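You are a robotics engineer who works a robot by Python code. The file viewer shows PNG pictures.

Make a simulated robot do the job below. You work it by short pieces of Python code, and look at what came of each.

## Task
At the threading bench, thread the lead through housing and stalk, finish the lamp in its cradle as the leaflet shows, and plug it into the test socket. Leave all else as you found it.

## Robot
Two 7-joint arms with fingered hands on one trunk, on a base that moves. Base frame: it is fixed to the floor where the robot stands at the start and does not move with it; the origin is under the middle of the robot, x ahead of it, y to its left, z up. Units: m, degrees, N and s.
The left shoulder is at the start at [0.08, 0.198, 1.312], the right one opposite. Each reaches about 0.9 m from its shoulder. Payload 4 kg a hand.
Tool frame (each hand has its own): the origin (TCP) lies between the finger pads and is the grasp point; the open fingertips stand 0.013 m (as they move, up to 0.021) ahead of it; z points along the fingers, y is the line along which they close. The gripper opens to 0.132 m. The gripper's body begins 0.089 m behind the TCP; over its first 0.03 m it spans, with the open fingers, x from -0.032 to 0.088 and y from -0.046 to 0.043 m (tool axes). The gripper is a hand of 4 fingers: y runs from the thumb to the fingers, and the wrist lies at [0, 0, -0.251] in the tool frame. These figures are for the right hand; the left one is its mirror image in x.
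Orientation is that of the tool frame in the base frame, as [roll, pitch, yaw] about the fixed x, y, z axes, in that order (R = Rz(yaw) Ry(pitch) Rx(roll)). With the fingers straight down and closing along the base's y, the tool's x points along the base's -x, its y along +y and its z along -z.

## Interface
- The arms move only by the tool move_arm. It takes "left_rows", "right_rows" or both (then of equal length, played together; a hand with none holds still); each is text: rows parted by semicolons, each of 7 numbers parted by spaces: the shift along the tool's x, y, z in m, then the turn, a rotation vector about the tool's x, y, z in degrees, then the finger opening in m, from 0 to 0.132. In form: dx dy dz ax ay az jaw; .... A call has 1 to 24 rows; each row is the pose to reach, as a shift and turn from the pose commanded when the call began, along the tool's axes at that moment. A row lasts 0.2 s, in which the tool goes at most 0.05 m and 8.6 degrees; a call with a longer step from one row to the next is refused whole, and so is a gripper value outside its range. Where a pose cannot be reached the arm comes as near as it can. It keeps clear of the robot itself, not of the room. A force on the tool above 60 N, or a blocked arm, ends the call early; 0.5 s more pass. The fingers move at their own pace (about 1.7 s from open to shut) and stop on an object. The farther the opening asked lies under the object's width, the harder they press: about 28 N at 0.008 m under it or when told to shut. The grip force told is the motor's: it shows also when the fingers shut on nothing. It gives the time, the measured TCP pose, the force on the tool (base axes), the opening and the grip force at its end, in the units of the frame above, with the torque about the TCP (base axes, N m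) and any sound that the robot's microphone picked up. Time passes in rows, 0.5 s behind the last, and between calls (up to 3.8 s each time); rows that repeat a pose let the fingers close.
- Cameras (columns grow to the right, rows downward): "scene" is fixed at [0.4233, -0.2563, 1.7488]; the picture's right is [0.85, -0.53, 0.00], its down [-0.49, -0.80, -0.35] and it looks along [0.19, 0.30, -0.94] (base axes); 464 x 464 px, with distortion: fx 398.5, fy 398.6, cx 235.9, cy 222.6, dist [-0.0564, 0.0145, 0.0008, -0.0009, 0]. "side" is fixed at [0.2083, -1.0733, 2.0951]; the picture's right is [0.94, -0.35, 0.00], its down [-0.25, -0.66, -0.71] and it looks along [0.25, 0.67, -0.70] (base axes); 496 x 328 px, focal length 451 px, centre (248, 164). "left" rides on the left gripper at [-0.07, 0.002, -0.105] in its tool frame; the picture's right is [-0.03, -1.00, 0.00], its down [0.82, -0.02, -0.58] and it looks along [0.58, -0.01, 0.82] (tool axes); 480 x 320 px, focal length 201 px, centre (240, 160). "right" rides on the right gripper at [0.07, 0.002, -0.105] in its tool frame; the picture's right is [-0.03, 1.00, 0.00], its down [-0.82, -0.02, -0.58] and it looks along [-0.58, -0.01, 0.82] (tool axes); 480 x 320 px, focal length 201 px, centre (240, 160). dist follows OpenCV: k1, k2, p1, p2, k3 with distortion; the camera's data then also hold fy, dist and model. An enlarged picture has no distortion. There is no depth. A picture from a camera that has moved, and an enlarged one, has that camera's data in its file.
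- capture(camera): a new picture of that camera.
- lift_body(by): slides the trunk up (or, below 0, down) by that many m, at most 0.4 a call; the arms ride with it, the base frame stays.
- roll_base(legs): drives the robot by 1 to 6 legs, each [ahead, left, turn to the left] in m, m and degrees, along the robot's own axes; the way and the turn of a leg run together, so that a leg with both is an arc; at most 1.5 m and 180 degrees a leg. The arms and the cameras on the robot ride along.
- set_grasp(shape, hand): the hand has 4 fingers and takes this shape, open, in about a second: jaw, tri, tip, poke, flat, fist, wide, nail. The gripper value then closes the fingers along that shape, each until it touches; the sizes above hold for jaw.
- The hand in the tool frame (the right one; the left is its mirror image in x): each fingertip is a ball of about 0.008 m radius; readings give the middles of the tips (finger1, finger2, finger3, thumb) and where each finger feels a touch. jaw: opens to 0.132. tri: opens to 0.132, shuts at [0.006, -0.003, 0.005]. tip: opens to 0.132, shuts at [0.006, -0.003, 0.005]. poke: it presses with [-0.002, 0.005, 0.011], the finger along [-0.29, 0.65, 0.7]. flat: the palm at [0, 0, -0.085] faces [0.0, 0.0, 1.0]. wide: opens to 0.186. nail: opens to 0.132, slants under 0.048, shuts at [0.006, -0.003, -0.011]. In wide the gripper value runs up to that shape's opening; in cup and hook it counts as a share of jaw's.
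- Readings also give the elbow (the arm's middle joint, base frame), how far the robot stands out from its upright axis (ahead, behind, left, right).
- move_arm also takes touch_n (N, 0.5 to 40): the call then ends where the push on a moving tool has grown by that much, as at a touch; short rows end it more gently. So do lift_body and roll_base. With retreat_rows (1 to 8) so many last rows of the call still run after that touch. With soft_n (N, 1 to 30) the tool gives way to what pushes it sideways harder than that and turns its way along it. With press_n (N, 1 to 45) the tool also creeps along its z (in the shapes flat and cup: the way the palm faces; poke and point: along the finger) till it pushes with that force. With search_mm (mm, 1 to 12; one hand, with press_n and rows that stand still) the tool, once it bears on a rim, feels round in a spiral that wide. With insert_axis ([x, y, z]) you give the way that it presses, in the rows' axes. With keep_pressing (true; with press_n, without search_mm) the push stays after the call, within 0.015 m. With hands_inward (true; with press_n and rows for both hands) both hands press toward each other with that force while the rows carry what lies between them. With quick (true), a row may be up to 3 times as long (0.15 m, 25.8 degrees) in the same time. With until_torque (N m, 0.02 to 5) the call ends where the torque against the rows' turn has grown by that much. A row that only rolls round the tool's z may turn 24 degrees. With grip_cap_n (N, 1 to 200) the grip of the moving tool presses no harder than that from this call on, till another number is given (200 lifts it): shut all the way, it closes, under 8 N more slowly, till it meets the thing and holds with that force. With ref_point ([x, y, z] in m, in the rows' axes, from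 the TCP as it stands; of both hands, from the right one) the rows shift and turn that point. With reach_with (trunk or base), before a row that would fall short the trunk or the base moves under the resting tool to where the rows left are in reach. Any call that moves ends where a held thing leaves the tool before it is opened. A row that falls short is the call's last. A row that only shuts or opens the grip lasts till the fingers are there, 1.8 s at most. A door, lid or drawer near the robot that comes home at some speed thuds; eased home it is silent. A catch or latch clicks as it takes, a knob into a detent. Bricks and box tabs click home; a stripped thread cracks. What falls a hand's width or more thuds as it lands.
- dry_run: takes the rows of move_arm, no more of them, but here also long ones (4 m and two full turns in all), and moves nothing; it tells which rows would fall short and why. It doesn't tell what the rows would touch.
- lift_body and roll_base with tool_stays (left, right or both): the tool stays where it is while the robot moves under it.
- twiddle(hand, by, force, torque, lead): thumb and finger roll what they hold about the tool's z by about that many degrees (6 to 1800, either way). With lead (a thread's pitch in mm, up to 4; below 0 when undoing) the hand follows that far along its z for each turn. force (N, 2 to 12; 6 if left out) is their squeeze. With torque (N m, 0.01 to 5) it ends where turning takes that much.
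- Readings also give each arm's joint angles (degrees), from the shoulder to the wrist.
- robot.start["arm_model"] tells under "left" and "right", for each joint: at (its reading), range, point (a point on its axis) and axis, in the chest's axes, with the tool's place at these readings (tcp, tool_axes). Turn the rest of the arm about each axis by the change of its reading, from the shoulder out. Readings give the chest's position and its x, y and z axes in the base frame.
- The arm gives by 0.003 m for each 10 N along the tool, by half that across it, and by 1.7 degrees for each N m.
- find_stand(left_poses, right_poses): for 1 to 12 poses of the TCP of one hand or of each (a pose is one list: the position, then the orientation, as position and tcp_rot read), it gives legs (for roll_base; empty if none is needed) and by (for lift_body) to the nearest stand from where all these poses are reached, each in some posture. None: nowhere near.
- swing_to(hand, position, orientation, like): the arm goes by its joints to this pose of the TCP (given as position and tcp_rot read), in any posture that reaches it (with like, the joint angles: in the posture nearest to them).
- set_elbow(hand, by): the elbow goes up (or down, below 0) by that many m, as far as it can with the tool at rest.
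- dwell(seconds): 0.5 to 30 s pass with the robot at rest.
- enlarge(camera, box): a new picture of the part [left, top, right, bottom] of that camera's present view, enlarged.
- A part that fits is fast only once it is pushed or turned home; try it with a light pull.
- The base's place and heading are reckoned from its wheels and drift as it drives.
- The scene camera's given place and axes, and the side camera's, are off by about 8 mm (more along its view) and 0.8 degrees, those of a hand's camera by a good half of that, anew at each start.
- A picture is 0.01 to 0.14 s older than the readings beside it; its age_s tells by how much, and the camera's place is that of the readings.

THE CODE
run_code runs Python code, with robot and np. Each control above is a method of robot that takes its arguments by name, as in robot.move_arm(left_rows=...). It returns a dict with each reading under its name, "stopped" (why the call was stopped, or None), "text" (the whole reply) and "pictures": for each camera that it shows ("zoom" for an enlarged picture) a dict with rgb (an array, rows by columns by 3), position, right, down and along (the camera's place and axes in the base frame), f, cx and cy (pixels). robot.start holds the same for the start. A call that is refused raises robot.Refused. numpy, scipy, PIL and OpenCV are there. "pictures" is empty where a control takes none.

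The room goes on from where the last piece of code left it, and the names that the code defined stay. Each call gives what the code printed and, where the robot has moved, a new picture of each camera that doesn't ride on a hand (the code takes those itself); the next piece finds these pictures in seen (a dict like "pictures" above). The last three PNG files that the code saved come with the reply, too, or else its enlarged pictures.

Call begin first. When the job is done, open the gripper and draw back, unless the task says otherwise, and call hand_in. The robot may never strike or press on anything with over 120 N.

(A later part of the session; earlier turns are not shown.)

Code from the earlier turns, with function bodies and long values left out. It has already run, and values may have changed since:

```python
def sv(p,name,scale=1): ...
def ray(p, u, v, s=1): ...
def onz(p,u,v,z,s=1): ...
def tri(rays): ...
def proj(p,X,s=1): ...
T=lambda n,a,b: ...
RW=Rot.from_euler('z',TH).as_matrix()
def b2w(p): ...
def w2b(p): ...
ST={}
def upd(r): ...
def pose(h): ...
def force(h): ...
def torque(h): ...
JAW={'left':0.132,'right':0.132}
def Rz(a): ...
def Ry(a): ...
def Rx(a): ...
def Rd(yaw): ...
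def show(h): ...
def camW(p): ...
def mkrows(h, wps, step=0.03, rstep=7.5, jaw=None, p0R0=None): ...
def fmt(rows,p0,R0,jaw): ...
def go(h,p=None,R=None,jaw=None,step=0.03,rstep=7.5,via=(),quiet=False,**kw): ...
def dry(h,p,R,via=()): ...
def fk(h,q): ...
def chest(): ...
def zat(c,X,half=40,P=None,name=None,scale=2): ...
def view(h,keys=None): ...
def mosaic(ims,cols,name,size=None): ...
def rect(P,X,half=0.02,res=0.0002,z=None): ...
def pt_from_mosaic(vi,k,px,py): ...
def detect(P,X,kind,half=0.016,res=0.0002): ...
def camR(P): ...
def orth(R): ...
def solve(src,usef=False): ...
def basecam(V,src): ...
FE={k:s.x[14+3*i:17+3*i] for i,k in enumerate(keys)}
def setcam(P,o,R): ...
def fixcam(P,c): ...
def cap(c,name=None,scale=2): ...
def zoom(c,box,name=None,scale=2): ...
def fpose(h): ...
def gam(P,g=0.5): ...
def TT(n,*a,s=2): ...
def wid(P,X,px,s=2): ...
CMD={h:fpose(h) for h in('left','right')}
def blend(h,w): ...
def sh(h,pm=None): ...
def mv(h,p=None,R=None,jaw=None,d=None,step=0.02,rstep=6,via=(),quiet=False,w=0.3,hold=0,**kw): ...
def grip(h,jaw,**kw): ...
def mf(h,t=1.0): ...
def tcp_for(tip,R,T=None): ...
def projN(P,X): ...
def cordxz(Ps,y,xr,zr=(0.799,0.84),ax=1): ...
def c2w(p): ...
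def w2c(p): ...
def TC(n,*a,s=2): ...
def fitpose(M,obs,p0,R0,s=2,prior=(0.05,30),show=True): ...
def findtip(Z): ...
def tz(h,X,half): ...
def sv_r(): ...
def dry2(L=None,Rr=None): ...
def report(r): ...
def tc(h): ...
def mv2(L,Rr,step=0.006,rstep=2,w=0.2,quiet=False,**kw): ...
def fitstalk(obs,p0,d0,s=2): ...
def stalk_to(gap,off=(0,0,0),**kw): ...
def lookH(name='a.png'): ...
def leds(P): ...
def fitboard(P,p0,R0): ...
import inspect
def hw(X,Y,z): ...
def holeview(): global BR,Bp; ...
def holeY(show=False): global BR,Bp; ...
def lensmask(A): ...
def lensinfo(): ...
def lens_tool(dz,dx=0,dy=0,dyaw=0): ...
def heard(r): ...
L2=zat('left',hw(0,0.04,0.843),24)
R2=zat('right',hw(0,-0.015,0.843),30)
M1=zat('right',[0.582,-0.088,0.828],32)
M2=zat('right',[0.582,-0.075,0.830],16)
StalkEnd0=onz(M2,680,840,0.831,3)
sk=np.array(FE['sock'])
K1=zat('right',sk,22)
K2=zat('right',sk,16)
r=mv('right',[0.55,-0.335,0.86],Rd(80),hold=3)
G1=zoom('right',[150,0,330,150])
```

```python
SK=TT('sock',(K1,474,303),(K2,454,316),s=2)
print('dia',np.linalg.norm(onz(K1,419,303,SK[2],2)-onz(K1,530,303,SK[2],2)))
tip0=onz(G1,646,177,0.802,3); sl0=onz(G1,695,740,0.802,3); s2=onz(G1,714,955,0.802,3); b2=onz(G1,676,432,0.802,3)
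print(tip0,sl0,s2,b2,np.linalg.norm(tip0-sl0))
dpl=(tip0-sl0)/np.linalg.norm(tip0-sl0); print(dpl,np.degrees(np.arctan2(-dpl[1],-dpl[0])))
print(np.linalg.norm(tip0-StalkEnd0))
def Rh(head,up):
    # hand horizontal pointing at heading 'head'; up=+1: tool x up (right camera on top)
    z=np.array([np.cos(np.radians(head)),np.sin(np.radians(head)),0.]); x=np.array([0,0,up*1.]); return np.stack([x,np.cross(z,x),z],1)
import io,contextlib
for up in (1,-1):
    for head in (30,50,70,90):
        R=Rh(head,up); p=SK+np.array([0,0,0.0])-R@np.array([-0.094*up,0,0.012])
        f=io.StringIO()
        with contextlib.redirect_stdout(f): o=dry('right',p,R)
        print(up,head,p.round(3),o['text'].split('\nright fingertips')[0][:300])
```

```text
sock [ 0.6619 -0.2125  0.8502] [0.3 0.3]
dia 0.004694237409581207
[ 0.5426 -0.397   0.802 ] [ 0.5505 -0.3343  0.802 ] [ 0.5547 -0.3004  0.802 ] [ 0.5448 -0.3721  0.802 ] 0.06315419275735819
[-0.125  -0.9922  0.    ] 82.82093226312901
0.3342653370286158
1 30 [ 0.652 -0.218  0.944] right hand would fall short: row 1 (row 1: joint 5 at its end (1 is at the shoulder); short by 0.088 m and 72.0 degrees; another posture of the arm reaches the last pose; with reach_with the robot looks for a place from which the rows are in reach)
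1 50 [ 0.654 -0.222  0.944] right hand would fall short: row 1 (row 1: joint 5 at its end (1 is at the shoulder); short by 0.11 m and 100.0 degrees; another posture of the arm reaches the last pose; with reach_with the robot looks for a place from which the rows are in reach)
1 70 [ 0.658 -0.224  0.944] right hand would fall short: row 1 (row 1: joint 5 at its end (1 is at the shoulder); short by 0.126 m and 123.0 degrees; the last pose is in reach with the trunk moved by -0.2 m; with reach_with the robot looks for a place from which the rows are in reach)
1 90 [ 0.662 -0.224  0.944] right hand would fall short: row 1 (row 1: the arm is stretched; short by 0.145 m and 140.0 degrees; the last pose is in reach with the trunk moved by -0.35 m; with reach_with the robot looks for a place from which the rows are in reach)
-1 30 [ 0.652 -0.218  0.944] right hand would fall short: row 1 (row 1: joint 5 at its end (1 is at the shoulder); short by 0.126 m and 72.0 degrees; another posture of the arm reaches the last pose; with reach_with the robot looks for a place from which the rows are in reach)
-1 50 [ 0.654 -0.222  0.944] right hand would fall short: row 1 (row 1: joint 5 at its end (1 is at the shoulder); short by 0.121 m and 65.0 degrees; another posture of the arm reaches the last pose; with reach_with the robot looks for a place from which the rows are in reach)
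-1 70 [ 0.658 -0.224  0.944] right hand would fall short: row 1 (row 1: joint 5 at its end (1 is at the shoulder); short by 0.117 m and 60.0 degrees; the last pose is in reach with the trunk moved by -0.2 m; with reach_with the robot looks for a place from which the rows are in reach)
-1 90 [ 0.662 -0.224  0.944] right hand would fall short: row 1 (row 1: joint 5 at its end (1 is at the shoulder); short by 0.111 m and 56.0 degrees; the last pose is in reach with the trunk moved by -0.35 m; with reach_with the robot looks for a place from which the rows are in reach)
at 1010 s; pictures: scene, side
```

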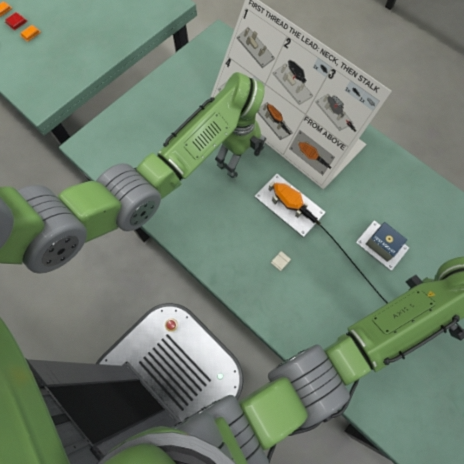

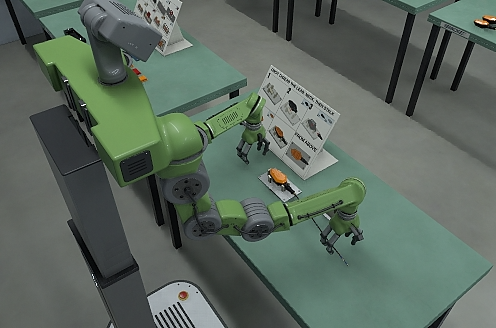

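```python
am=robot.start['arm_model']['right']
print(am if not isinstance(am,dict) else {k:v for k,v in am.items()})
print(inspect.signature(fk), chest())
print(ST.keys())
```

```text
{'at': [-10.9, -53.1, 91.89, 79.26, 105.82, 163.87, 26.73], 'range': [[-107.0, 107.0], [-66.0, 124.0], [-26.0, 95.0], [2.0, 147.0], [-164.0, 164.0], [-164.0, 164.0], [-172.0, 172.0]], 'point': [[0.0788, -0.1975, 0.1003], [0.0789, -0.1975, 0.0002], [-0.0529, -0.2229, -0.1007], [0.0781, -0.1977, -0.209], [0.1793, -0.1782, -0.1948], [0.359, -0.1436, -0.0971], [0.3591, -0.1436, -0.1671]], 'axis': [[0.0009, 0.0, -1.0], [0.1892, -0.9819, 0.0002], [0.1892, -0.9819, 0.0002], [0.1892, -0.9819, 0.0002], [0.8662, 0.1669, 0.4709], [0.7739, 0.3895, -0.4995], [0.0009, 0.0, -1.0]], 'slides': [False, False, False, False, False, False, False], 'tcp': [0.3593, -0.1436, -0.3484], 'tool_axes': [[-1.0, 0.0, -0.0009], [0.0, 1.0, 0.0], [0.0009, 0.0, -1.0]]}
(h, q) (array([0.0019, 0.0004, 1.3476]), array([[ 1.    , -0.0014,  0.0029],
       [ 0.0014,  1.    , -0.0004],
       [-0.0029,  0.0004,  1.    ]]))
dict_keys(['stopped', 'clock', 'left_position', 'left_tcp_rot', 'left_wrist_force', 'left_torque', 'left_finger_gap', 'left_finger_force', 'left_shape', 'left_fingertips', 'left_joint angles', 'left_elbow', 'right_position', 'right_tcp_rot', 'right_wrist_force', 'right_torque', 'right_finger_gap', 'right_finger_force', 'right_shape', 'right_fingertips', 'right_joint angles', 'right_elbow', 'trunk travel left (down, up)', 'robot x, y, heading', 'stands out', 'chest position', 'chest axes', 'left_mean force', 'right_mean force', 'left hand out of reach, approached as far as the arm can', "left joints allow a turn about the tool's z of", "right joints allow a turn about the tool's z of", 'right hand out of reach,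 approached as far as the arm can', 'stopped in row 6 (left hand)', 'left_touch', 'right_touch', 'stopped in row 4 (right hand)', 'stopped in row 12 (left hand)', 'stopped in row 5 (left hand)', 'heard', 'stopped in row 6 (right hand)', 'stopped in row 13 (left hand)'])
at 1010 s; pictures: none, as the robot has not moved
```

```python
from scipy.optimize import least_squares
from scipy.spatial.transform import Rotation as Rot, Slerp
qn=np.array(ST['right_joint angles'],float); print(qn, fk('right',qn), fpose('right'))
RNG={h:np.array(robot.start['arm_model'][h]['range']) for h in ('left','right')}
def ik(h,p,R,q0,dz=0,marg=6,wreg=0.002):
    lo=RNG[h][:,0]+marg; hi=RNG[h][:,1]-marg
    q0=np.clip(q0,lo+1e-3,hi-1e-3)
    def res(q):
        o=fk(h,q); pp,RR=o[0],o[1]
        return np.r_[(pp+[0,0,dz]-p)*1000,Rot.from_matrix(RR@R.T).as_rotvec()*180/np.pi*3,(q-q0)*wreg*10]
    s=least_squares(res,q0,bounds=(lo,hi),max_nfev=60)
    r_=res(s.x); return s.x,np.linalg.norm(r_[:3]),np.linalg.norm(r_[3:6])/3
pyaw=82.8
def pickpose(up):
    R=Rd(pyaw if up<0 else pyaw-180)
    p=tip0-0.094*dpl; p[2]=0.814
    return p,R
for up in (1,-1):
    p,R=pickpose(up)
    for q7 in (-150,-60,30,120):
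        q,e1,e2=ik('right',p,R,np.array([15,10,35,50,45,-120,q7],float))
        print(up,q.round(),round(e1,1),round(e2,1))
```

```text
[ 16.6   9.7  40.7  48.5 137.7 122.4 -48.8] (array([ 0.5474, -0.337 , -0.484 ]), array([[-0.1751, -0.9845,  0.0039],
       [-0.9845,  0.1751, -0.001 ],
       [ 0.0003, -0.004 , -1.    ]]), [array([ 0.0788, -0.1975,  0.1003]), array([ 0.0789, -0.1975,  0.0002]), array([ 0.1061, -0.2056, -0.1653]), array([ 0.2522, -0.2491, -0.2445]), array([ 0.35  , -0.2782, -0.2649]), array([ 0.5464, -0.3368, -0.2327]), array([ 0.5467, -0.3369, -0.3027])]) (array([ 0.5492, -0.3356,  0.8609]), array([[-0.1737, -0.9848, -0.0002],
       [-0.9848,  0.1737, -0.    ],
       [ 0.0001,  0.0001, -1.    ]]))
1 [  30.  118.   27.   54.  121. -158. -166.] 370.7 109.2
1 [ 13. 118.  42.  19.  28. -94.  23.] 216.6 100.4
1 [ 13. 118.  42.  19.  28. -94.  23.] 216.6 100.4
1 [ 13. 118.  42.  19.  28. -94.  23.] 216.6 100.4
-1 [  13.  118.   42.   19.   28.  -94. -157.] 216.6 100.4
-1 [  13.  118.   42.   19.   29.  -94. -157.] 216.7 100.4
-1 [  13.  118.   42.   19.   29.  -94. -157.] 216.6 100.4
-1 [ -5. 118.  39.  20. -11. -90. 166.] 211.4 103.7
at 1010 s; pictures: none, as the robot has not moved
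```

```python
def fkw(h,q,dz=0):
    o=fk(h,q); c,C=CH
    return c+C@o[0]+[0,0,dz],C@o[1],[c+C@x+[0,0,dz] for x in o[2]]
CH=chest()
print(fkw('right',qn)[0])
def ik(h,p,R,q0,dz=0,marg=6,wreg=0.002):
    lo=RNG[h][:,0]+marg; hi=RNG[h][:,1]-marg
    q0=np.clip(q0,lo+1e-3,hi-1e-3)
    def res(q):
        pp,RR,_=fkw(h,q,dz)
        return np.r_[(pp-p)*1000,Rot.from_matrix(RR@R.T).as_rotvec()*180/np.pi*3,(q-q0)*wreg*10]
    s=least_squares(res,q0,bounds=(lo,hi),max_nfev=60)
    r_=res(s.x); return s.x,np.linalg.norm(r_[:3]),np.linalg.norm(r_[3:6])/3
QP={}
for up in (1,-1):
    p,R=pickpose(up)
    for q7 in (-150,-60,30,120):
        q,e1,e2=ik('right',p,R,np.array([15,10,35,50,45,-120,q7],float))
        print(up,q.round(),round(e1,1),round(e2,1))
        if e1<1 and e2<1: QP[up]=q
def plugpose(up,head,dz=0.0):
    R=Rh(head,up); return SK+np.array([0,0,dz])-R@np.array([-0.094*up,0,0.012]),R
def path(up,head,dzc=0,n=12,verbose=False):
    p0,R0=pickpose(up); p0=p0+[0,0,0.05]; p1,R1=plugpose(up,head,0.02)
    q,e1,e2=ik('right',p0,R0,QP[up],dzc)
    sl=Slerp([0,1],Rot.from_matrix([R0,R1])); worst=0; Qs=[]
    for t in np.linspace(0,1,n+1)[1:]:
        q,e1,e2=ik('right',p0+(p1-p0)*t,sl(t).as_matrix(),q,dzc); worst=max(worst,e1+e2); Qs.append(q)
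        if verbose: print(round(t,2),q.round(),round(e1,1),round(e2,1),[x.round(2) for x in fkw('right',q,dzc)[2][3:6]])
    return worst,Qs
for up in QP:
    for head in (0,20,40,60,80):
        for dzc in (0,-0.1):
            w,Qs=path(up,head,dzc); print(up,head,dzc,round(w,1),Qs[-1].round(),'maxstep',np.abs(np.diff(Qs,axis=0)).max().round())
```

```text
[ 0.5483 -0.3356  0.8619]
1 [ -23.   42.  -12.   48.   29. -158. -166.] 145.9 110.7
1 [  13.   10.   39.   41.   35. -110.   30.] 0.0 0.0
1 [  13.   13.   31.   49.   37. -113.   32.] 0.0 0.0
1 [  13.   15.   24.   55.   39. -116.   33.] 0.0 0.0
-1 [  13.   13.   31.   49.   37. -113. -148.] 0.0 0.0
-1 [  13.   15.   24.   55.   39. -116. -147.] 0.0 0.0
-1 [  13.   18.   18.   60.   39. -117. -146.] 0.0 0.0
-1 [ 22.  -9.  77.   8.  37. -77. 166.] 20.7 23.8
1 0 0 0.3 [  3.   0.  -8.  96. 114.  -4. -22.] maxstep 47.0
1 0 -0.1 0.0 [  3. -29.  50.  77.  22. -10.  73.] maxstep 20.0
1 20 0 0.0 [ 18.  -6.  17.  75. 107. -44.   5.] maxstep 12.0
1 20 -0.1 0.0 [ 18. -19.  41.  78.  89. -45.  28.] maxstep 12.0
1 40 0 0.0 [ 26.   7.  20.  55. 116. -78.  13.] maxstep 8.0
1 40 -0.1 0.0 [ 26.  -6.  45.  57. 110. -78.  28.] maxstep 7.0
1 60 0 0.0 [  29.   38.    5.   24.  125. -107.   11.] maxstep 8.0
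1 60 -0.1 0.0 [  29.   18.   38.   30.  124. -107.   30.] maxstep 6.0
1 80 0 31.8 [  28.   58.  -12.   19.  121. -118.   13.] maxstep 15.0
1 80 -0.1 8.8 [  28.   65.  -12.   19.  131. -131.   28.] maxstep 27.0
-1 0 0 2.0 [   3.    2.  -12.   99.   77.   -3. -166.] maxstep 23.0
-1 0 -0.1 0.0 [   3.  -25.   42.   84.   19.  -12. -102.] maxstep 22.0
-1 20 0 3.7 [  18.    8.  -12.   94.   99.  -44. -166.] maxstep 28.0
-1 20 -0.1 0.0 [  18.  -16.   37.   81.   88.  -45. -150.] maxstep 12.0
-1 40 0 0.0 [  26.   10.   12.   61.  115.  -78. -166.] maxstep 8.0
-1 40 -0.1 0.0 [  26.   -5.   41.   60.  109.  -78. -151.] maxstep 7.0
-1 60 0 0.3 [  29.   43.  -10.   37.  125. -107. -166.] maxstep 18.0
-1 60 -0.1 0.0 [  29.   18.   35.   34.  124. -107. -149.] maxstep 6.0
-1 80 0 32.1 [  28.   57.  -12.   20.  121. -118. -166.] maxstep 13.0
-1 80 -0.1 8.8 [  28.   65.  -12.   19.  131. -131. -152.] maxstep 26.0
at 1010 s; pictures: none, as the robot has not moved
```

```python
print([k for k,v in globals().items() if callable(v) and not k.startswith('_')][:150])
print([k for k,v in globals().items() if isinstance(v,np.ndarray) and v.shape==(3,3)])
print(ST['right_position'],ST['right_tcp_rot'],fpose('right')[0], Rz(-14.7)@np.array(ST['right_position']), Rz(14.7)@np.array(ST['right_position']))
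ph,Rph=pickpose(1); ph=ph+[0,0,0.09]
qh,e1,e2=ik('right',ph,Rph,np.array([13,10,39,41,35,-110,30.])); print(qh.round(),e1,e2)
qa=np.array([16,5,52,45,130,128,-48.]); 
for a,b in [(qa,qh)]:
    for t in np.linspace(0,1,9):
        q=a+(b-a)*t; print(q.round(),fkw('right',q)[0].round(3))
```

```text
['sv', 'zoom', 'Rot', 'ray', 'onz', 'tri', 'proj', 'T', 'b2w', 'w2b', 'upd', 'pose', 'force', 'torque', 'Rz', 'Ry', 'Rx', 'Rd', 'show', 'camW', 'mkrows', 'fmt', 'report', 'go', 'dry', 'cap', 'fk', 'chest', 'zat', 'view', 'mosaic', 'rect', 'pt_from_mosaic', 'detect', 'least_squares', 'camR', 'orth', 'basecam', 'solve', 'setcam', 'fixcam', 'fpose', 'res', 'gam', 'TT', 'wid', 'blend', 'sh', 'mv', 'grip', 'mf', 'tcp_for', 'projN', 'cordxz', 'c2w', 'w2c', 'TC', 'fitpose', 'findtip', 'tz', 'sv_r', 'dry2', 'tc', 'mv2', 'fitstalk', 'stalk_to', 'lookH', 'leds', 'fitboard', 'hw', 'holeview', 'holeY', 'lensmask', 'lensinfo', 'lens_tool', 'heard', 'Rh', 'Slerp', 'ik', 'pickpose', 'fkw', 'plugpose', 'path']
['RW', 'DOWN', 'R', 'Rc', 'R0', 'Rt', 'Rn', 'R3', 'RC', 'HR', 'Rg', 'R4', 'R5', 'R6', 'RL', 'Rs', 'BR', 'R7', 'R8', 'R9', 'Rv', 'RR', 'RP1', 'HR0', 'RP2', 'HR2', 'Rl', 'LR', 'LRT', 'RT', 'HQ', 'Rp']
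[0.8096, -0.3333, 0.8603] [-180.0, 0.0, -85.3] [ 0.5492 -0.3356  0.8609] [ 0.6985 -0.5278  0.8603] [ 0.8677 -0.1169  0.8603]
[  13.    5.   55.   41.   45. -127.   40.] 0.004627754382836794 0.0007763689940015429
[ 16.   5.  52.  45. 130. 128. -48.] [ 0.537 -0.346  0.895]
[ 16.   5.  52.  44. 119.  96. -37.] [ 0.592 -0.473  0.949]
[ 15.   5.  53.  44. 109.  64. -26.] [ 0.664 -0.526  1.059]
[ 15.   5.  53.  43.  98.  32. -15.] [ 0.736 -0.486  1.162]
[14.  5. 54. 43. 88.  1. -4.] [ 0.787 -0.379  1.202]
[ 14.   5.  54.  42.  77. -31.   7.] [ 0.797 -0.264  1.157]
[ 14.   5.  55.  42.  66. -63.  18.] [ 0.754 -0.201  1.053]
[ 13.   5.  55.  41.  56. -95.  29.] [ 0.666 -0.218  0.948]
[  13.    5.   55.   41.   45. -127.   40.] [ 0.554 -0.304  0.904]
at 1010 s; pictures: none, as the robot has not moved
```

```python
p,R=fpose('right')
print(w2b(p), Rot.from_matrix(RW@R).as_euler('xyz',degrees=True))
assert np.linalg.norm(w2b(p)-np.array(ST['right_position']))<0.002
r=mv('right',[0.54,-0.37,0.905],Rd(80),jaw=0.03)
def swing(h,q):
    p,R,_=fkw(h,q)
    rr=robot.swing_to(hand=h,position=[float(x) for x in w2b(p)],orientation=[float(x) for x in Rot.from_matrix(RW@R).as_euler('xyz',degrees=True)],like=[float(x) for x in q])
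    upd(rr); CMD[h]=fpose(h); sh(h); print(rr['stopped'],heard(rr))
    return rr
for q in [[22,5,53,44,110,60,-25],[24,5,54,42,75,-45,12],[17,5,56,41,47,-122,40]]:
    rr=swing('right',np.array(q,float))
```

```text
[ 0.8089 -0.3333  0.8609] [179.9917  -0.0037 -85.3052]
right p [ 0.5388 -0.37    0.906 ] z [ 0.002  0.001 -1.   ] x [-0.173 -0.985 -0.001] gap 0.0304 gf 0.0 F [-0.7  0.4 -0.1] q [20, 8, 48, 47, 132, 131, -58]
right p [ 0.6338 -0.5903  1.0676] z [ 0.42  -0.85  -0.319] x [-0.245 -0.445  0.861] gap 0.0287 gf 0.0 F [ 0.  -0.3 -1.2] q [22, 5, 50, 46, 109, 60, -24]
None []
right p [ 0.7674 -0.3487  1.1142] z [ 0.975  0.18  -0.13 ] x [0.03  0.473 0.88 ] gap 0.0287 gf 0.0 F [0.1 0.1 0.3] q [24, 4, 55, 39, 76, -44, 10]
None []
right p [ 0.5659 -0.3222  0.9073] z [ 0.081  0.067 -0.994] x [0.237 0.968 0.085] gap 0.0287 gf 0.1 F [-0.5  0.4 -0.3] q [17, 4, 58, 38, 46, -120, 38]
None []
at 1018 s; pictures: scene, side
```

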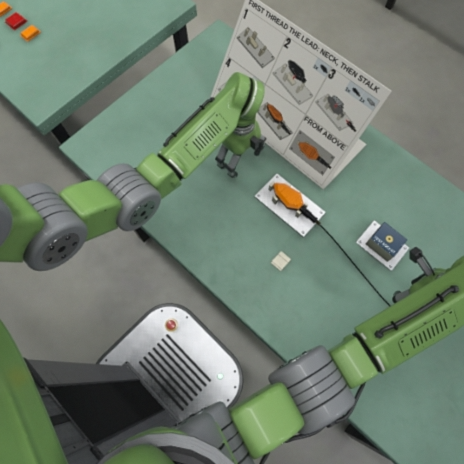

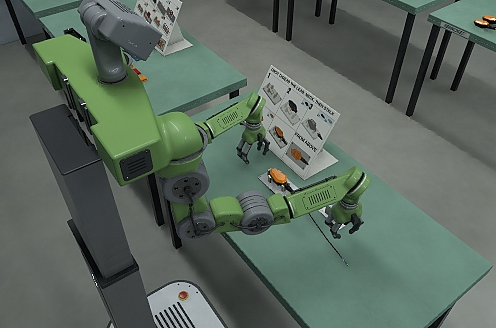

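```python
Rk=Rd(pyaw-180)
gk=tip0-0.056*dpl
r=mv('right',[gk[0],gk[1],0.89],Rk)
rr=robot.set_grasp(shape='nail',hand='right'); upd(rr); JAW['right']=0.132
r=grip('right',0.018,hold=8); tc('right')
r=mv('right',[gk[0],gk[1],0.83],Rk,step=0.012)
r=mv('right',[gk[0],gk[1],0.808],Rk,step=0.006,hold=2)
G2=zoom('right',[150,90,330,270]); sv(gam(G2,0.7),'a.png',3)
p,R=G2['tool']
for s_ in (0,0.038,0.074): print(s_,proj(G2,tip0-s_*dpl,3))
```

```text
right p [ 0.5472 -0.3412  0.8913] z [-0.007 -0.003 -1.   ] x [ 0.131  0.991 -0.003] gap 0.0287 gf 0.1 F [-0.1  0.2 -0.2] q [17, 5, 55, 37, 42, -122, 32]
right p [ 0.5474 -0.3409  0.8916] z [-0.005 -0.003 -1.   ] x [ 0.131  0.991 -0.003] gap 0.0176 gf 0.0 F [-0.6 -0.6 -0.5] q [17, 5, 55, 37, 42, -122, 32]
right touch None 
   tips [[0.0173, 0.0179, -0.0107], [-0.0178, 0.0166, -0.0105], [-0.0183, -0.0174, -0.0116], [0.019, -0.0163, -0.0111]] gf 0.0
right p [ 0.5487 -0.3408  0.8304] z [ 0.002 -0.002 -1.   ] x [ 0.122  0.993 -0.001] gap 0.0176 gf 0.1 F [ 1.  -0.7 -0.2] q [17, 8, 45, 36, 35, -110, 25]
right p [ 0.5489 -0.3424  0.8075] z [ 0.004 -0.001 -1.   ] x [ 0.121  0.993 -0.   ] gap 0.0176 gf 0.1 F [ 0.  -0.6 -0.5] q [17, 10, 41, 35, 33, -105, 23]
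0 [713.9935 617.6526]
0.038 [707.8392 417.0682]
0.074 [699.8517 156.7347]
at 1026 s; pictures: scene, side, a.png
```

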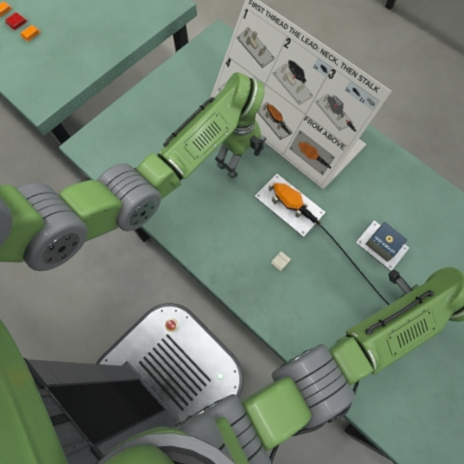

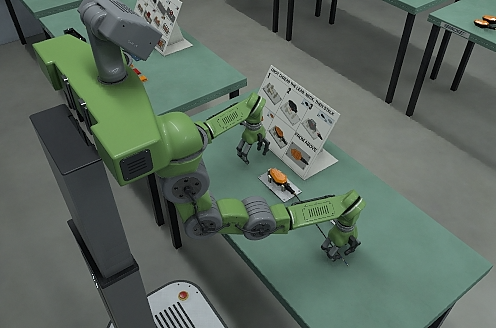

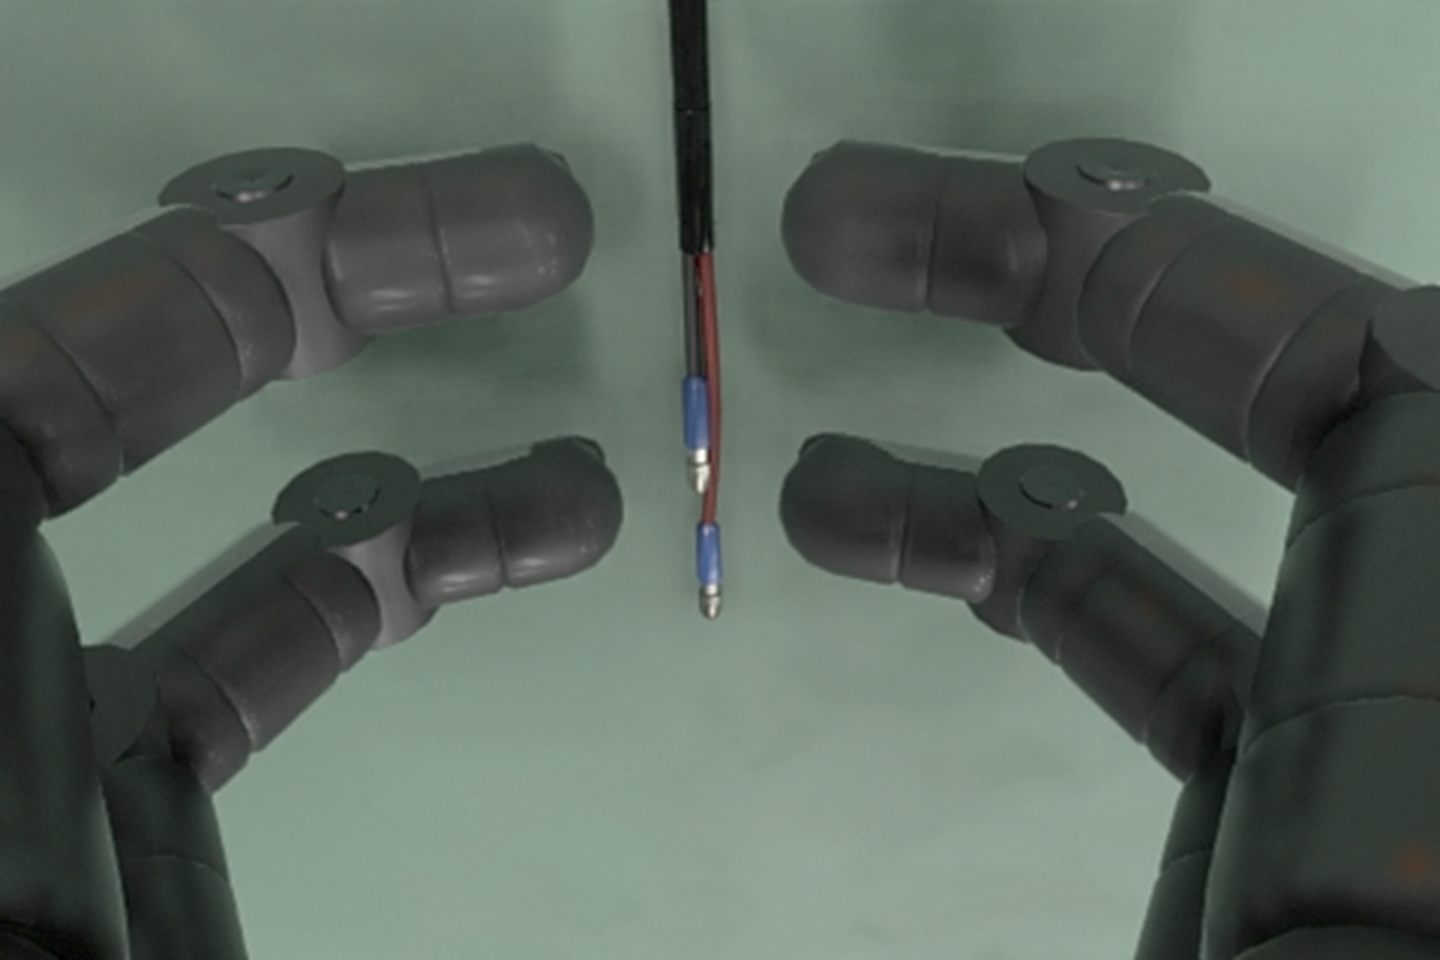

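```python
gk=tip0-0.054*dpl+np.array([-0.0004,0,0])
r=mv('right',[gk[0],gk[1],0.8005],Rk,step=0.003,hold=2)
r=mv('right',d=[0,0,0],hold=6,press_n=3.5)
print(mf('right')); tc('right')
r=mv('right',d=[0,0,0],jaw=0.0,hold=12,press_n=3.5,grip_cap_n=6)
print(mf('right')); tc('right')
G2=zoom('right',[150,90,330,270]); sv(gam(G2,0.7),'a.png',3)
```

```text
right p [ 0.5487 -0.3435  0.8007] z [-0.002 -0.002 -1.   ] x [ 0.127  0.992 -0.002] gap 0.0176 gf 0.1 F [-0.5 -0.7  0. ] q [17, 11, 39, 34, 32, -104, 22]
right p [ 0.5496 -0.3436  0.797 ] z [ 0.001 -0.001 -1.   ] x [ 0.127  0.992 -0.001] gap 0.0181 gf 0.2 F [-1.2  1.   4.1] q [17, 12, 39, 34, 32, -103, 22]
[-0.6499  1.2664  3.86  ]
right touch [[0.0182, 0.0176, -0.0029], [-0.0189, 0.0149, -0.0031], [-0.0177, -0.0148, -0.0028], [0.0211, -0.012, -0.0033]] 
   tips [[0.0173, 0.0179, -0.0107], [-0.0176, 0.0175, -0.0093], [-0.0177, -0.0169, -0.0106], [0.0181, -0.016, -0.0115]] gf 0.1
right p [ 0.5497 -0.3434  0.7969] z [ 0.001 -0.001 -1.   ] x [ 0.127  0.992 -0.001] gap 0.0008 gf 4.7 F [-0.7  0.3  3.4] q [17, 12, 39, 34, 32, -103, 22]
[ 0.3095 -0.0812  3.36  ]
right touch [[0.0172, 0.0012, -0.0059], [-0.0154, 0.002, -0.0054], [-0.0162, -0.0032, -0.0052], [0.0192, -0.0032, -0.0072]] 
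   tips [[0.0176, 0.0073, -0.0113], [-0.0182, 0.008, -0.011], [-0.0181, -0.0082, -0.0109], [0.019, -0.0079, -0.0124]] gf 4.6
at 1034 s; pictures: scene, side, a.png
```

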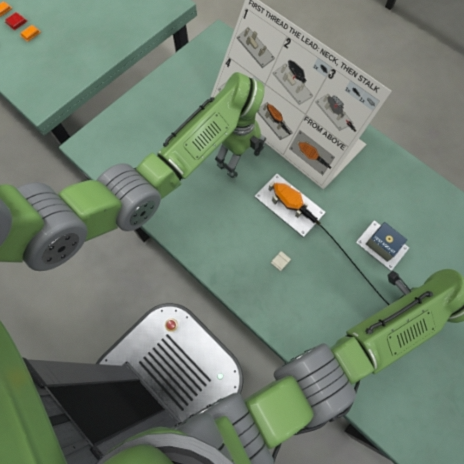

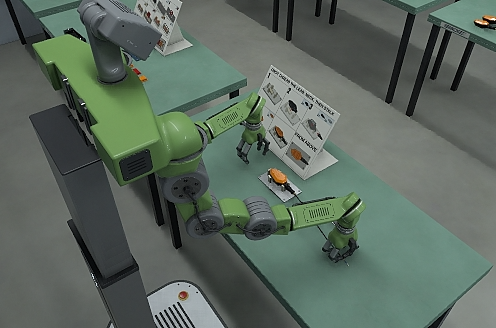

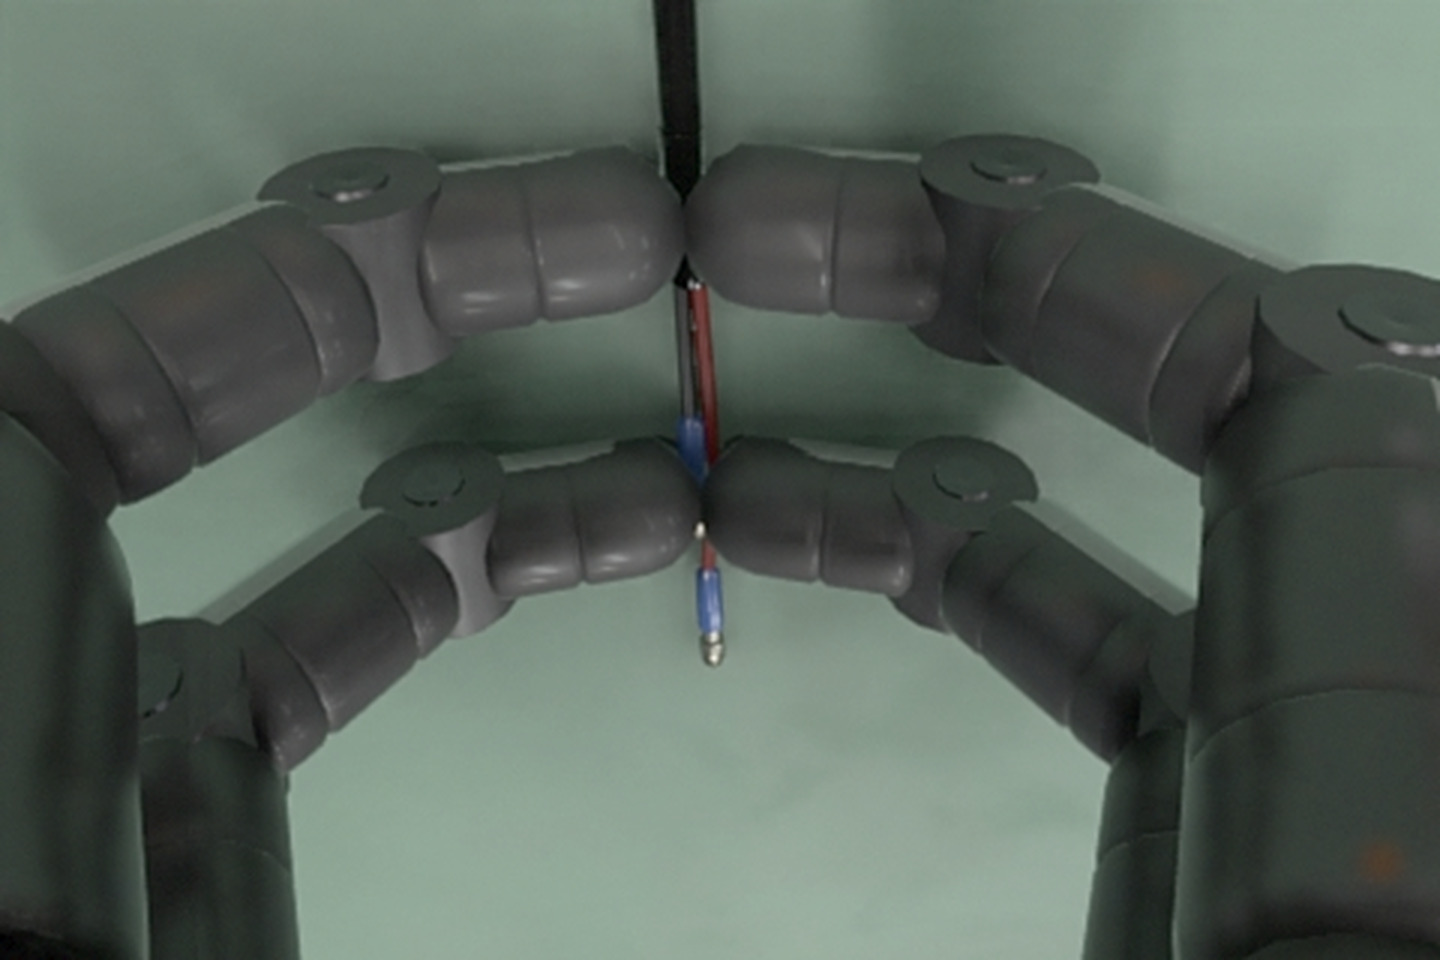

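```python
r=mv('right',d=[0,0,0],jaw=0.0,hold=8,press_n=3.5,grip_cap_n=15)
tc('right')
G2=zoom('right',[190,100,290,240]); ims=[gam(G2,0.7)]
r=mv('right',d=[0,0,0.010],step=0.002,hold=3)
tc('right'); print(mf('right'))
G2=zoom('right',[190,100,290,240]); ims.append(gam(G2,0.7))
r=mv('right',d=[0,0,0.0],hold=20)
tc('right')
G2=zoom('right',[190,100,290,240]); ims.append(gam(G2,0.7))
mosaic(ims,2,'a.png',(720,480))
S=zat('side',gk,22,name='b.png',scale=2)
```

```text
right p [ 0.5497 -0.3434  0.7968] z [ 0.001 -0.    -1.   ] x [0.127 0.992 0.   ] gap 0.0012 gf 4.9 F [-0.1  0.8  3.6] q [17, 12, 39, 34, 32, -103, 22]
right touch [[0.0174, 0.0011, -0.0063], [-0.0162, 0.0014, -0.0049], [-0.0152, -0.0026, -0.0048], [0.0191, -0.0033, -0.0071]] 
   tips [[0.0176, 0.0073, -0.0113], [-0.0182, 0.008, -0.011], [-0.0181, -0.0082, -0.0109], [0.019, -0.0079, -0.0124]] gf 4.9
right p [ 0.5493 -0.3429  0.8045] z [-0.    -0.001 -1.   ] x [ 0.128  0.992 -0.001] gap 0.0 gf 14.9 F [-0.8  0.3 -0.4] q [17, 11, 40, 35, 33, -105, 23]
right touch [[0.0162, 0.0012, -0.0039], [-0.0145, 0.0016, -0.0039], [-0.014, -0.0025, -0.0041], [0.0221, -0.0022, -0.0049]] 
   tips [[0.0176, 0.0073, -0.0113], [-0.0187, 0.008, -0.0105], [-0.0181, -0.0082, -0.0109], [0.0197, -0.0082, -0.0113]] gf 14.9
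[0.3374 0.0252 0.12  ]
right p [ 0.5492 -0.3429  0.8044] z [-0.001 -0.001 -1.   ] x [ 0.128  0.992 -0.001] gap 0.0 gf 14.6 F [-0.1  0.9  0.2] q [17, 11, 40, 35, 33, -105, 23]
right touch [[0.016, 0.0002, -0.0039], [-0.0147, 0.0019, -0.0045], [-0.0134, -0.0023, -0.0036], [0.0218, -0.0034, -0.0046]] 
   tips [[0.0176, 0.0073, -0.0113], [-0.0187, 0.008, -0.0105], [-0.0181, -0.0082, -0.0109], [0.0197, -0.0082, -0.0113]] gf 14.6
at 1043 s; pictures: scene, side, a.png, b.png
```

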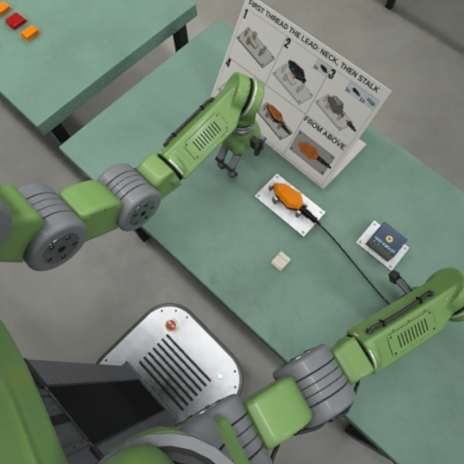

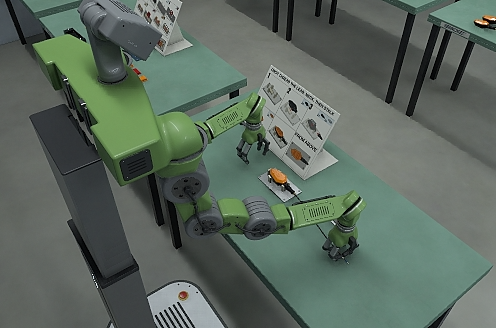

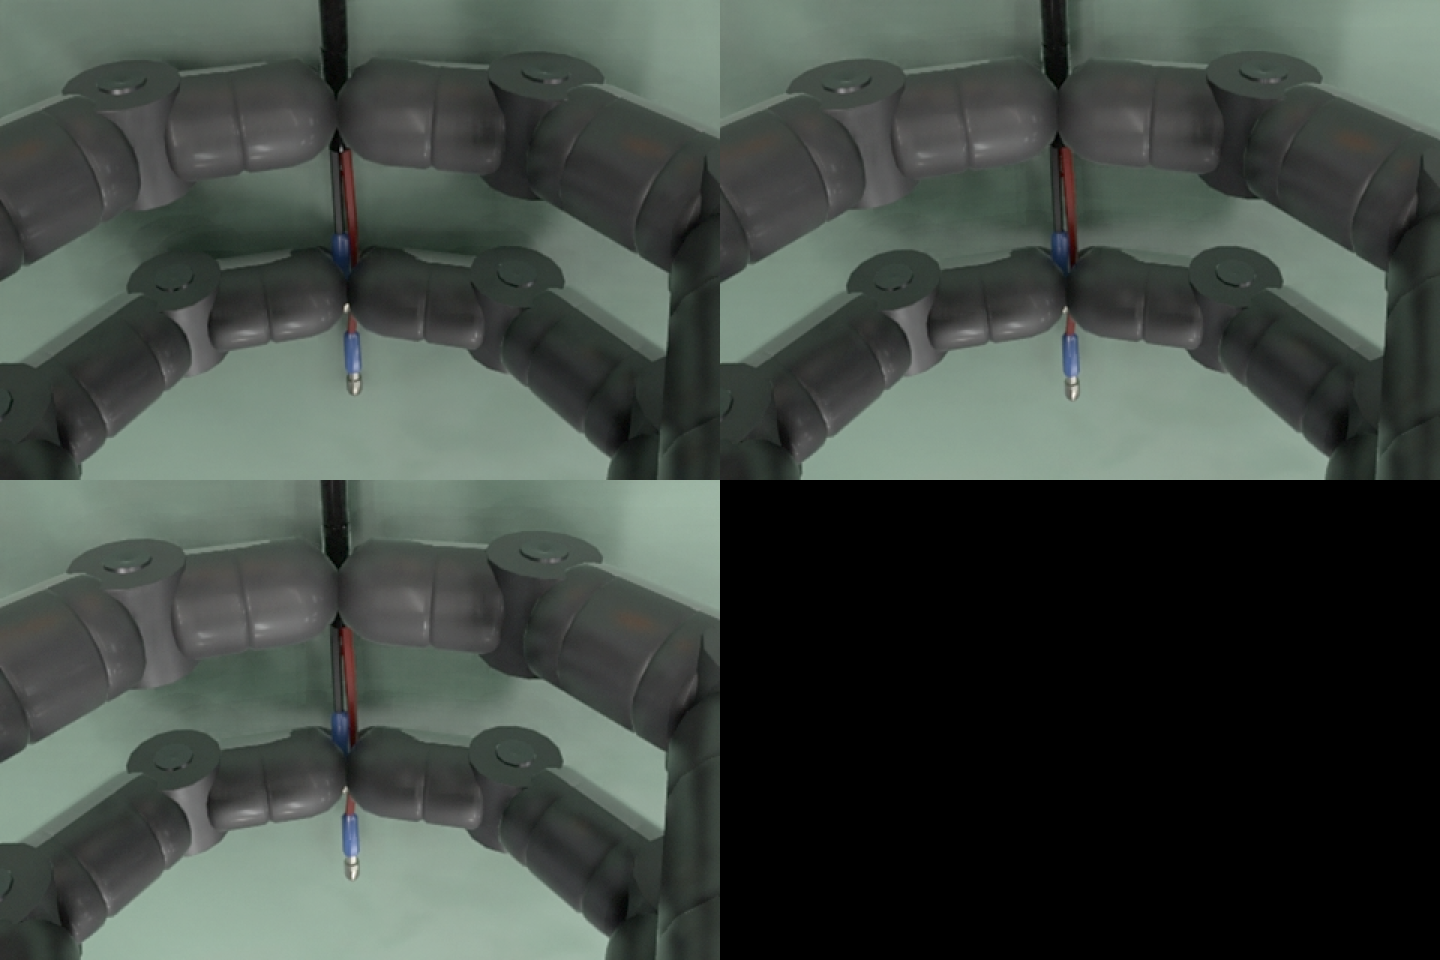

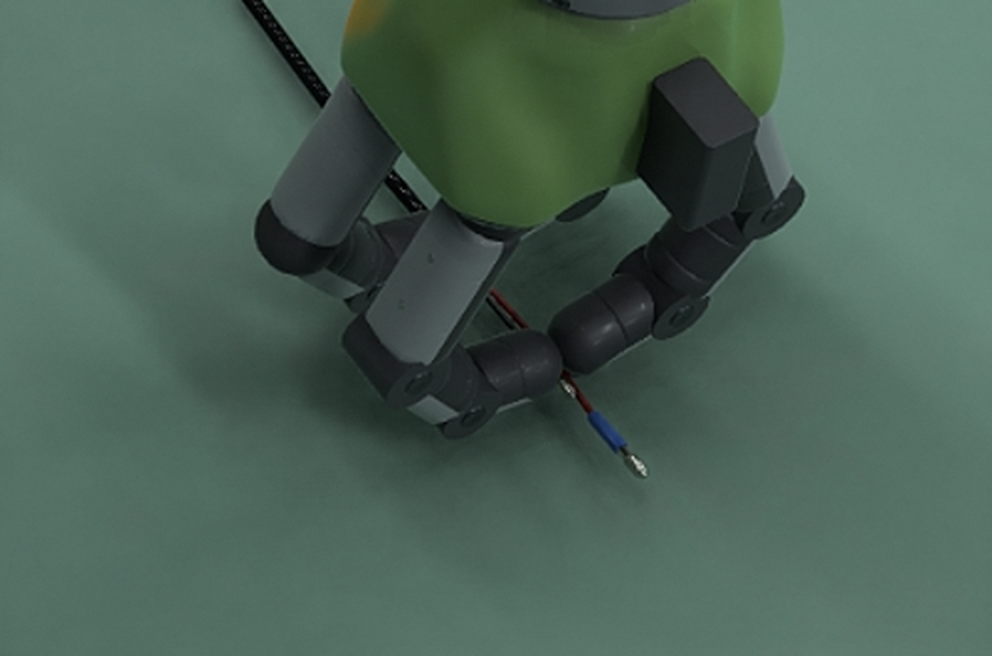

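```python
JT=np.array([0.025,0,-0.005]); TP=np.array([-0.054,0,-0.005])
HEAD=48
RH=Rh(HEAD,1)
JA=np.array([0.556,-0.302,0.842]); JB=np.array([0.612,-0.218,0.936])
sl=Slerp([0,1],Rot.from_matrix([Rk,RH]))
def cp(t):
    R=sl(t).as_matrix(); J=JA+(JB-JA)*t; return J-R@JT,R
for t in np.linspace(0,1,6):
    p,R=cp(t); print(round(t,1),p.round(3),'tip',(p+R@TP).round(3),'d',np.linalg.norm(p+R@JT-StalkEnd0).round(3))
r=mv('right',*cp(0),step=0.006)
o=dry('right',*cp(1))
r=mv('right',*cp(0.25),step=0.008,rstep=4)
r=mv('right',*cp(0.5),step=0.008,rstep=4,hold=2)
tc('right')
A=cap('right','a.png',2)
S=zat('side',[0.6,-0.17,0.87],60,name='b.png',scale=2)
```

```text
0.0 [ 0.553 -0.327  0.837] tip [ 0.546 -0.38   0.842] d 0.237
0.2 [ 0.563 -0.307  0.848] tip [ 0.552 -0.359  0.837] d 0.221
0.4 [ 0.574 -0.285  0.861] tip [ 0.561 -0.33   0.834] d 0.208
0.6 [ 0.587 -0.262  0.875] tip [ 0.574 -0.296  0.835] d 0.197
0.8 [ 0.601 -0.238  0.892] tip [ 0.592 -0.258  0.842] d 0.19
1.0 [ 0.615 -0.214  0.911] tip [ 0.612 -0.218  0.857] d 0.187
right p [ 0.5523 -0.3272  0.8361] z [-0.001 -0.002 -1.   ] x [ 0.127  0.992 -0.002] gap 0.0 gf 15.0 F [-0.5 -0.7  0.2] q [15, 8, 47, 36, 36, -111, 28]
every row is in reach
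right fingertips at the last pose, as now bent (base frame): [[0.843, -0.212, 0.929], [0.843, -0.212, 0.893], [0.829, -0.205, 0.893], [0.829, -0.205, 0.93]]
right p [ 0.5652 -0.3025  0.8523] z [ 0.178  0.339 -0.924] x [0.21  0.904 0.372] gap 0.0 gf 14.6 F [-0.  -0.1 -0.4] q [23, 5, 50, 35, 57, -108, 25]
right p [ 0.5803 -0.2743  0.8672] z [ 0.371  0.608 -0.702] x [0.215 0.679 0.702] gap 0.0 gf 15.5 F [-0.3  0.2 -0.8] q [29, 3, 47, 33, 77, -102, 20]
right touch [[0.0157, 0.0005, -0.0039], [-0.0146, 0.0022, -0.0043], [-0.0134, -0.0025, -0.0047], [0.0217, -0.0027, -0.0033]] 
   tips [[0.0176, 0.0073, -0.0113], [-0.0187, 0.008, -0.0105], [-0.0181, -0.0082, -0.0109], [0.0197, -0.0082, -0.0113]] gf 15.5
at 1048 s; pictures: scene, side, a.png, b.png
```

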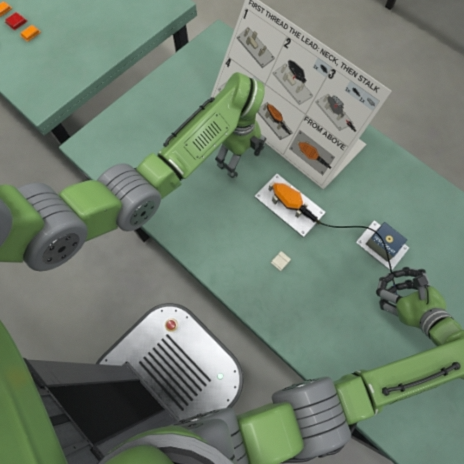

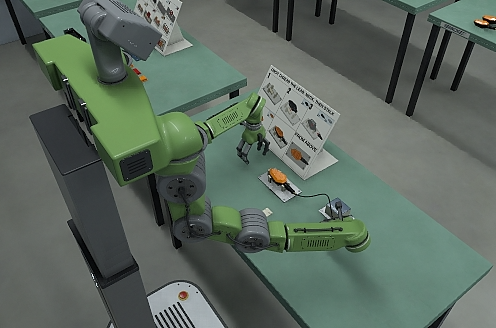

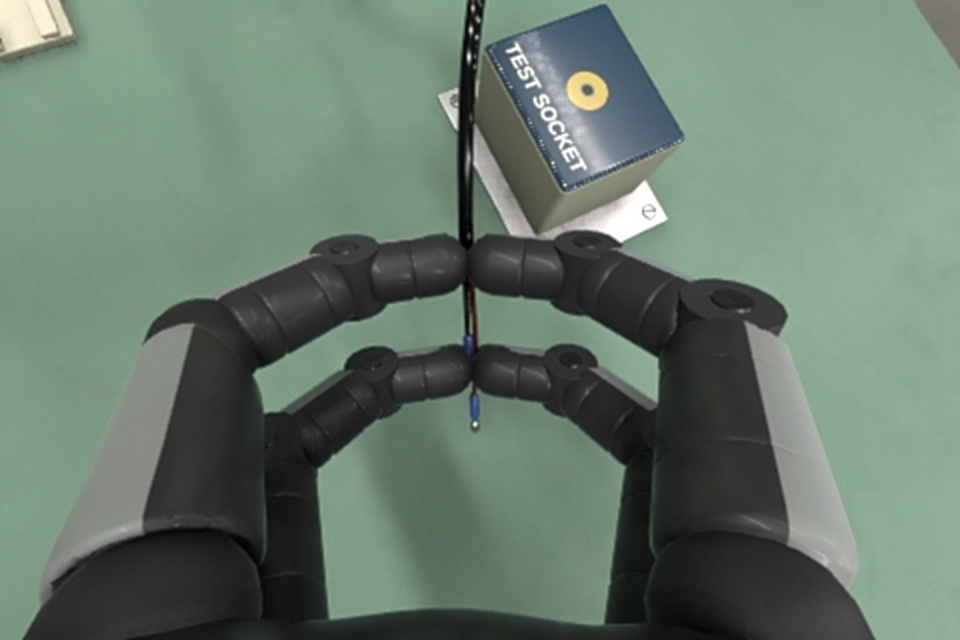

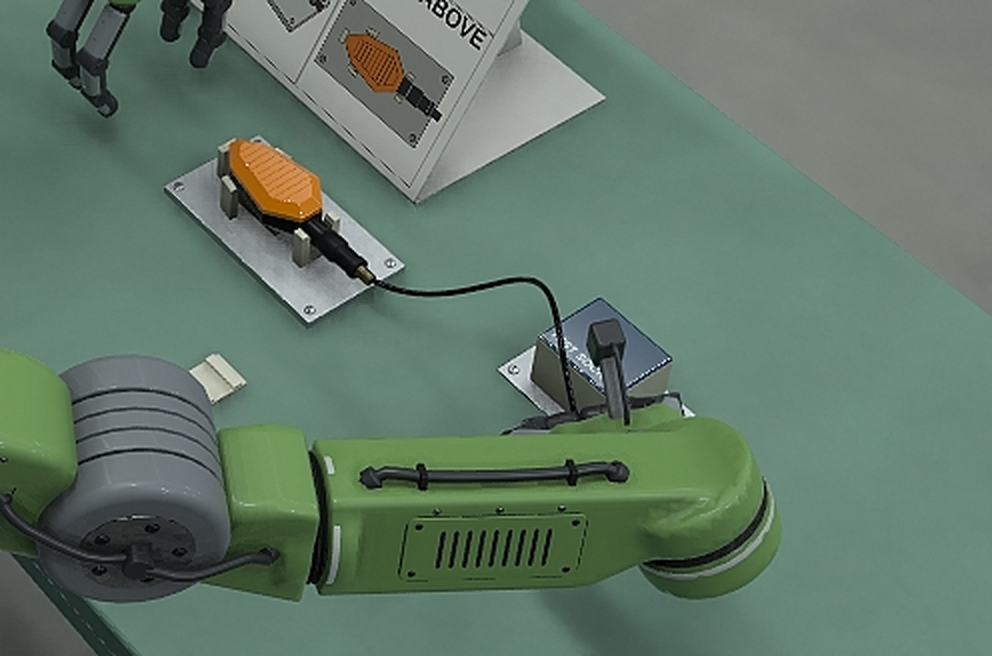

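```python
r=mv('right',*cp(0.75),step=0.008,rstep=4)
CH=chest(); print([x.round(3) for x in fkw('right',np.array(ST['right_joint angles']))[2][2:]])
r=mv('right',*cp(1.0),step=0.008,rstep=4,hold=2)
CH=chest(); print([x.round(3) for x in fkw('right',np.array(ST['right_joint angles']))[2][2:]])
tc('right')
r=mv('left',[0.53,0.08,0.89],Rd(115))
r=mv('left',[0.515,-0.035,0.875],Rd(128),hold=2)
A=cap('right','a.png',2)
A=cap('left','b.png',2)
```

```text
right p [ 0.5961 -0.2447  0.8882] z [ 0.548  0.748 -0.375] x [0.141 0.36  0.922] gap 0.0 gf 14.8 F [-0.4 -0.1  0.4] q [32, 4, 41, 31, 99, -97, 12]
[array([ 0.091, -0.204,  1.182]), array([ 0.214, -0.28 ,  1.089]), array([ 0.287, -0.326,  1.031]), array([ 0.458, -0.433,  0.982]), array([ 0.496, -0.381,  0.956])]
right p [ 0.6156 -0.2139  0.9104] z [0.667 0.745 0.004] x [-0.005 -0.001  1.   ] gap 0.0 gf 15.5 F [ 0.  -0.2  0.6] q [29, 9, 29, 26, 124, -94, 1]
[array([ 0.105, -0.211,  1.183]), array([ 0.221, -0.275,  1.074]), array([ 0.284, -0.311,  0.999]), array([ 0.448, -0.402,  0.91 ]), array([ 0.494, -0.35 ,  0.91 ])]
right touch [[0.0186, 0.0027, -0.0045], [-0.0161, 0.0027, -0.0044], [-0.0137, -0.0024, -0.0043], [0.0218, -0.0032, -0.0041]] 
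   tips [[0.0176, 0.0073, -0.0113], [-0.0187, 0.008, -0.0105], [-0.0181, -0.0082, -0.0109], [0.0197, -0.0082, -0.0113]] gf 15.5
left p [0.5308 0.0793 0.8891] z [-0.002  0.004 -1.   ] x [ 0.419 -0.908 -0.005] gap 0.07 gf 0.0 F [0.1 0.4 0. ] q [-14, 10, 29, 69, 126, 139, -14]
left p [ 0.5152 -0.035   0.8749] z [ 0.002 -0.001 -1.   ] x [ 0.614 -0.789  0.002] gap 0.07 gf 0.1 F [ 0.2 -0.1 -0.3] q [-28, 19, 19, 66, 131, 132, 17]
at 1055 s; pictures: scene, side, a.png, b.png
```

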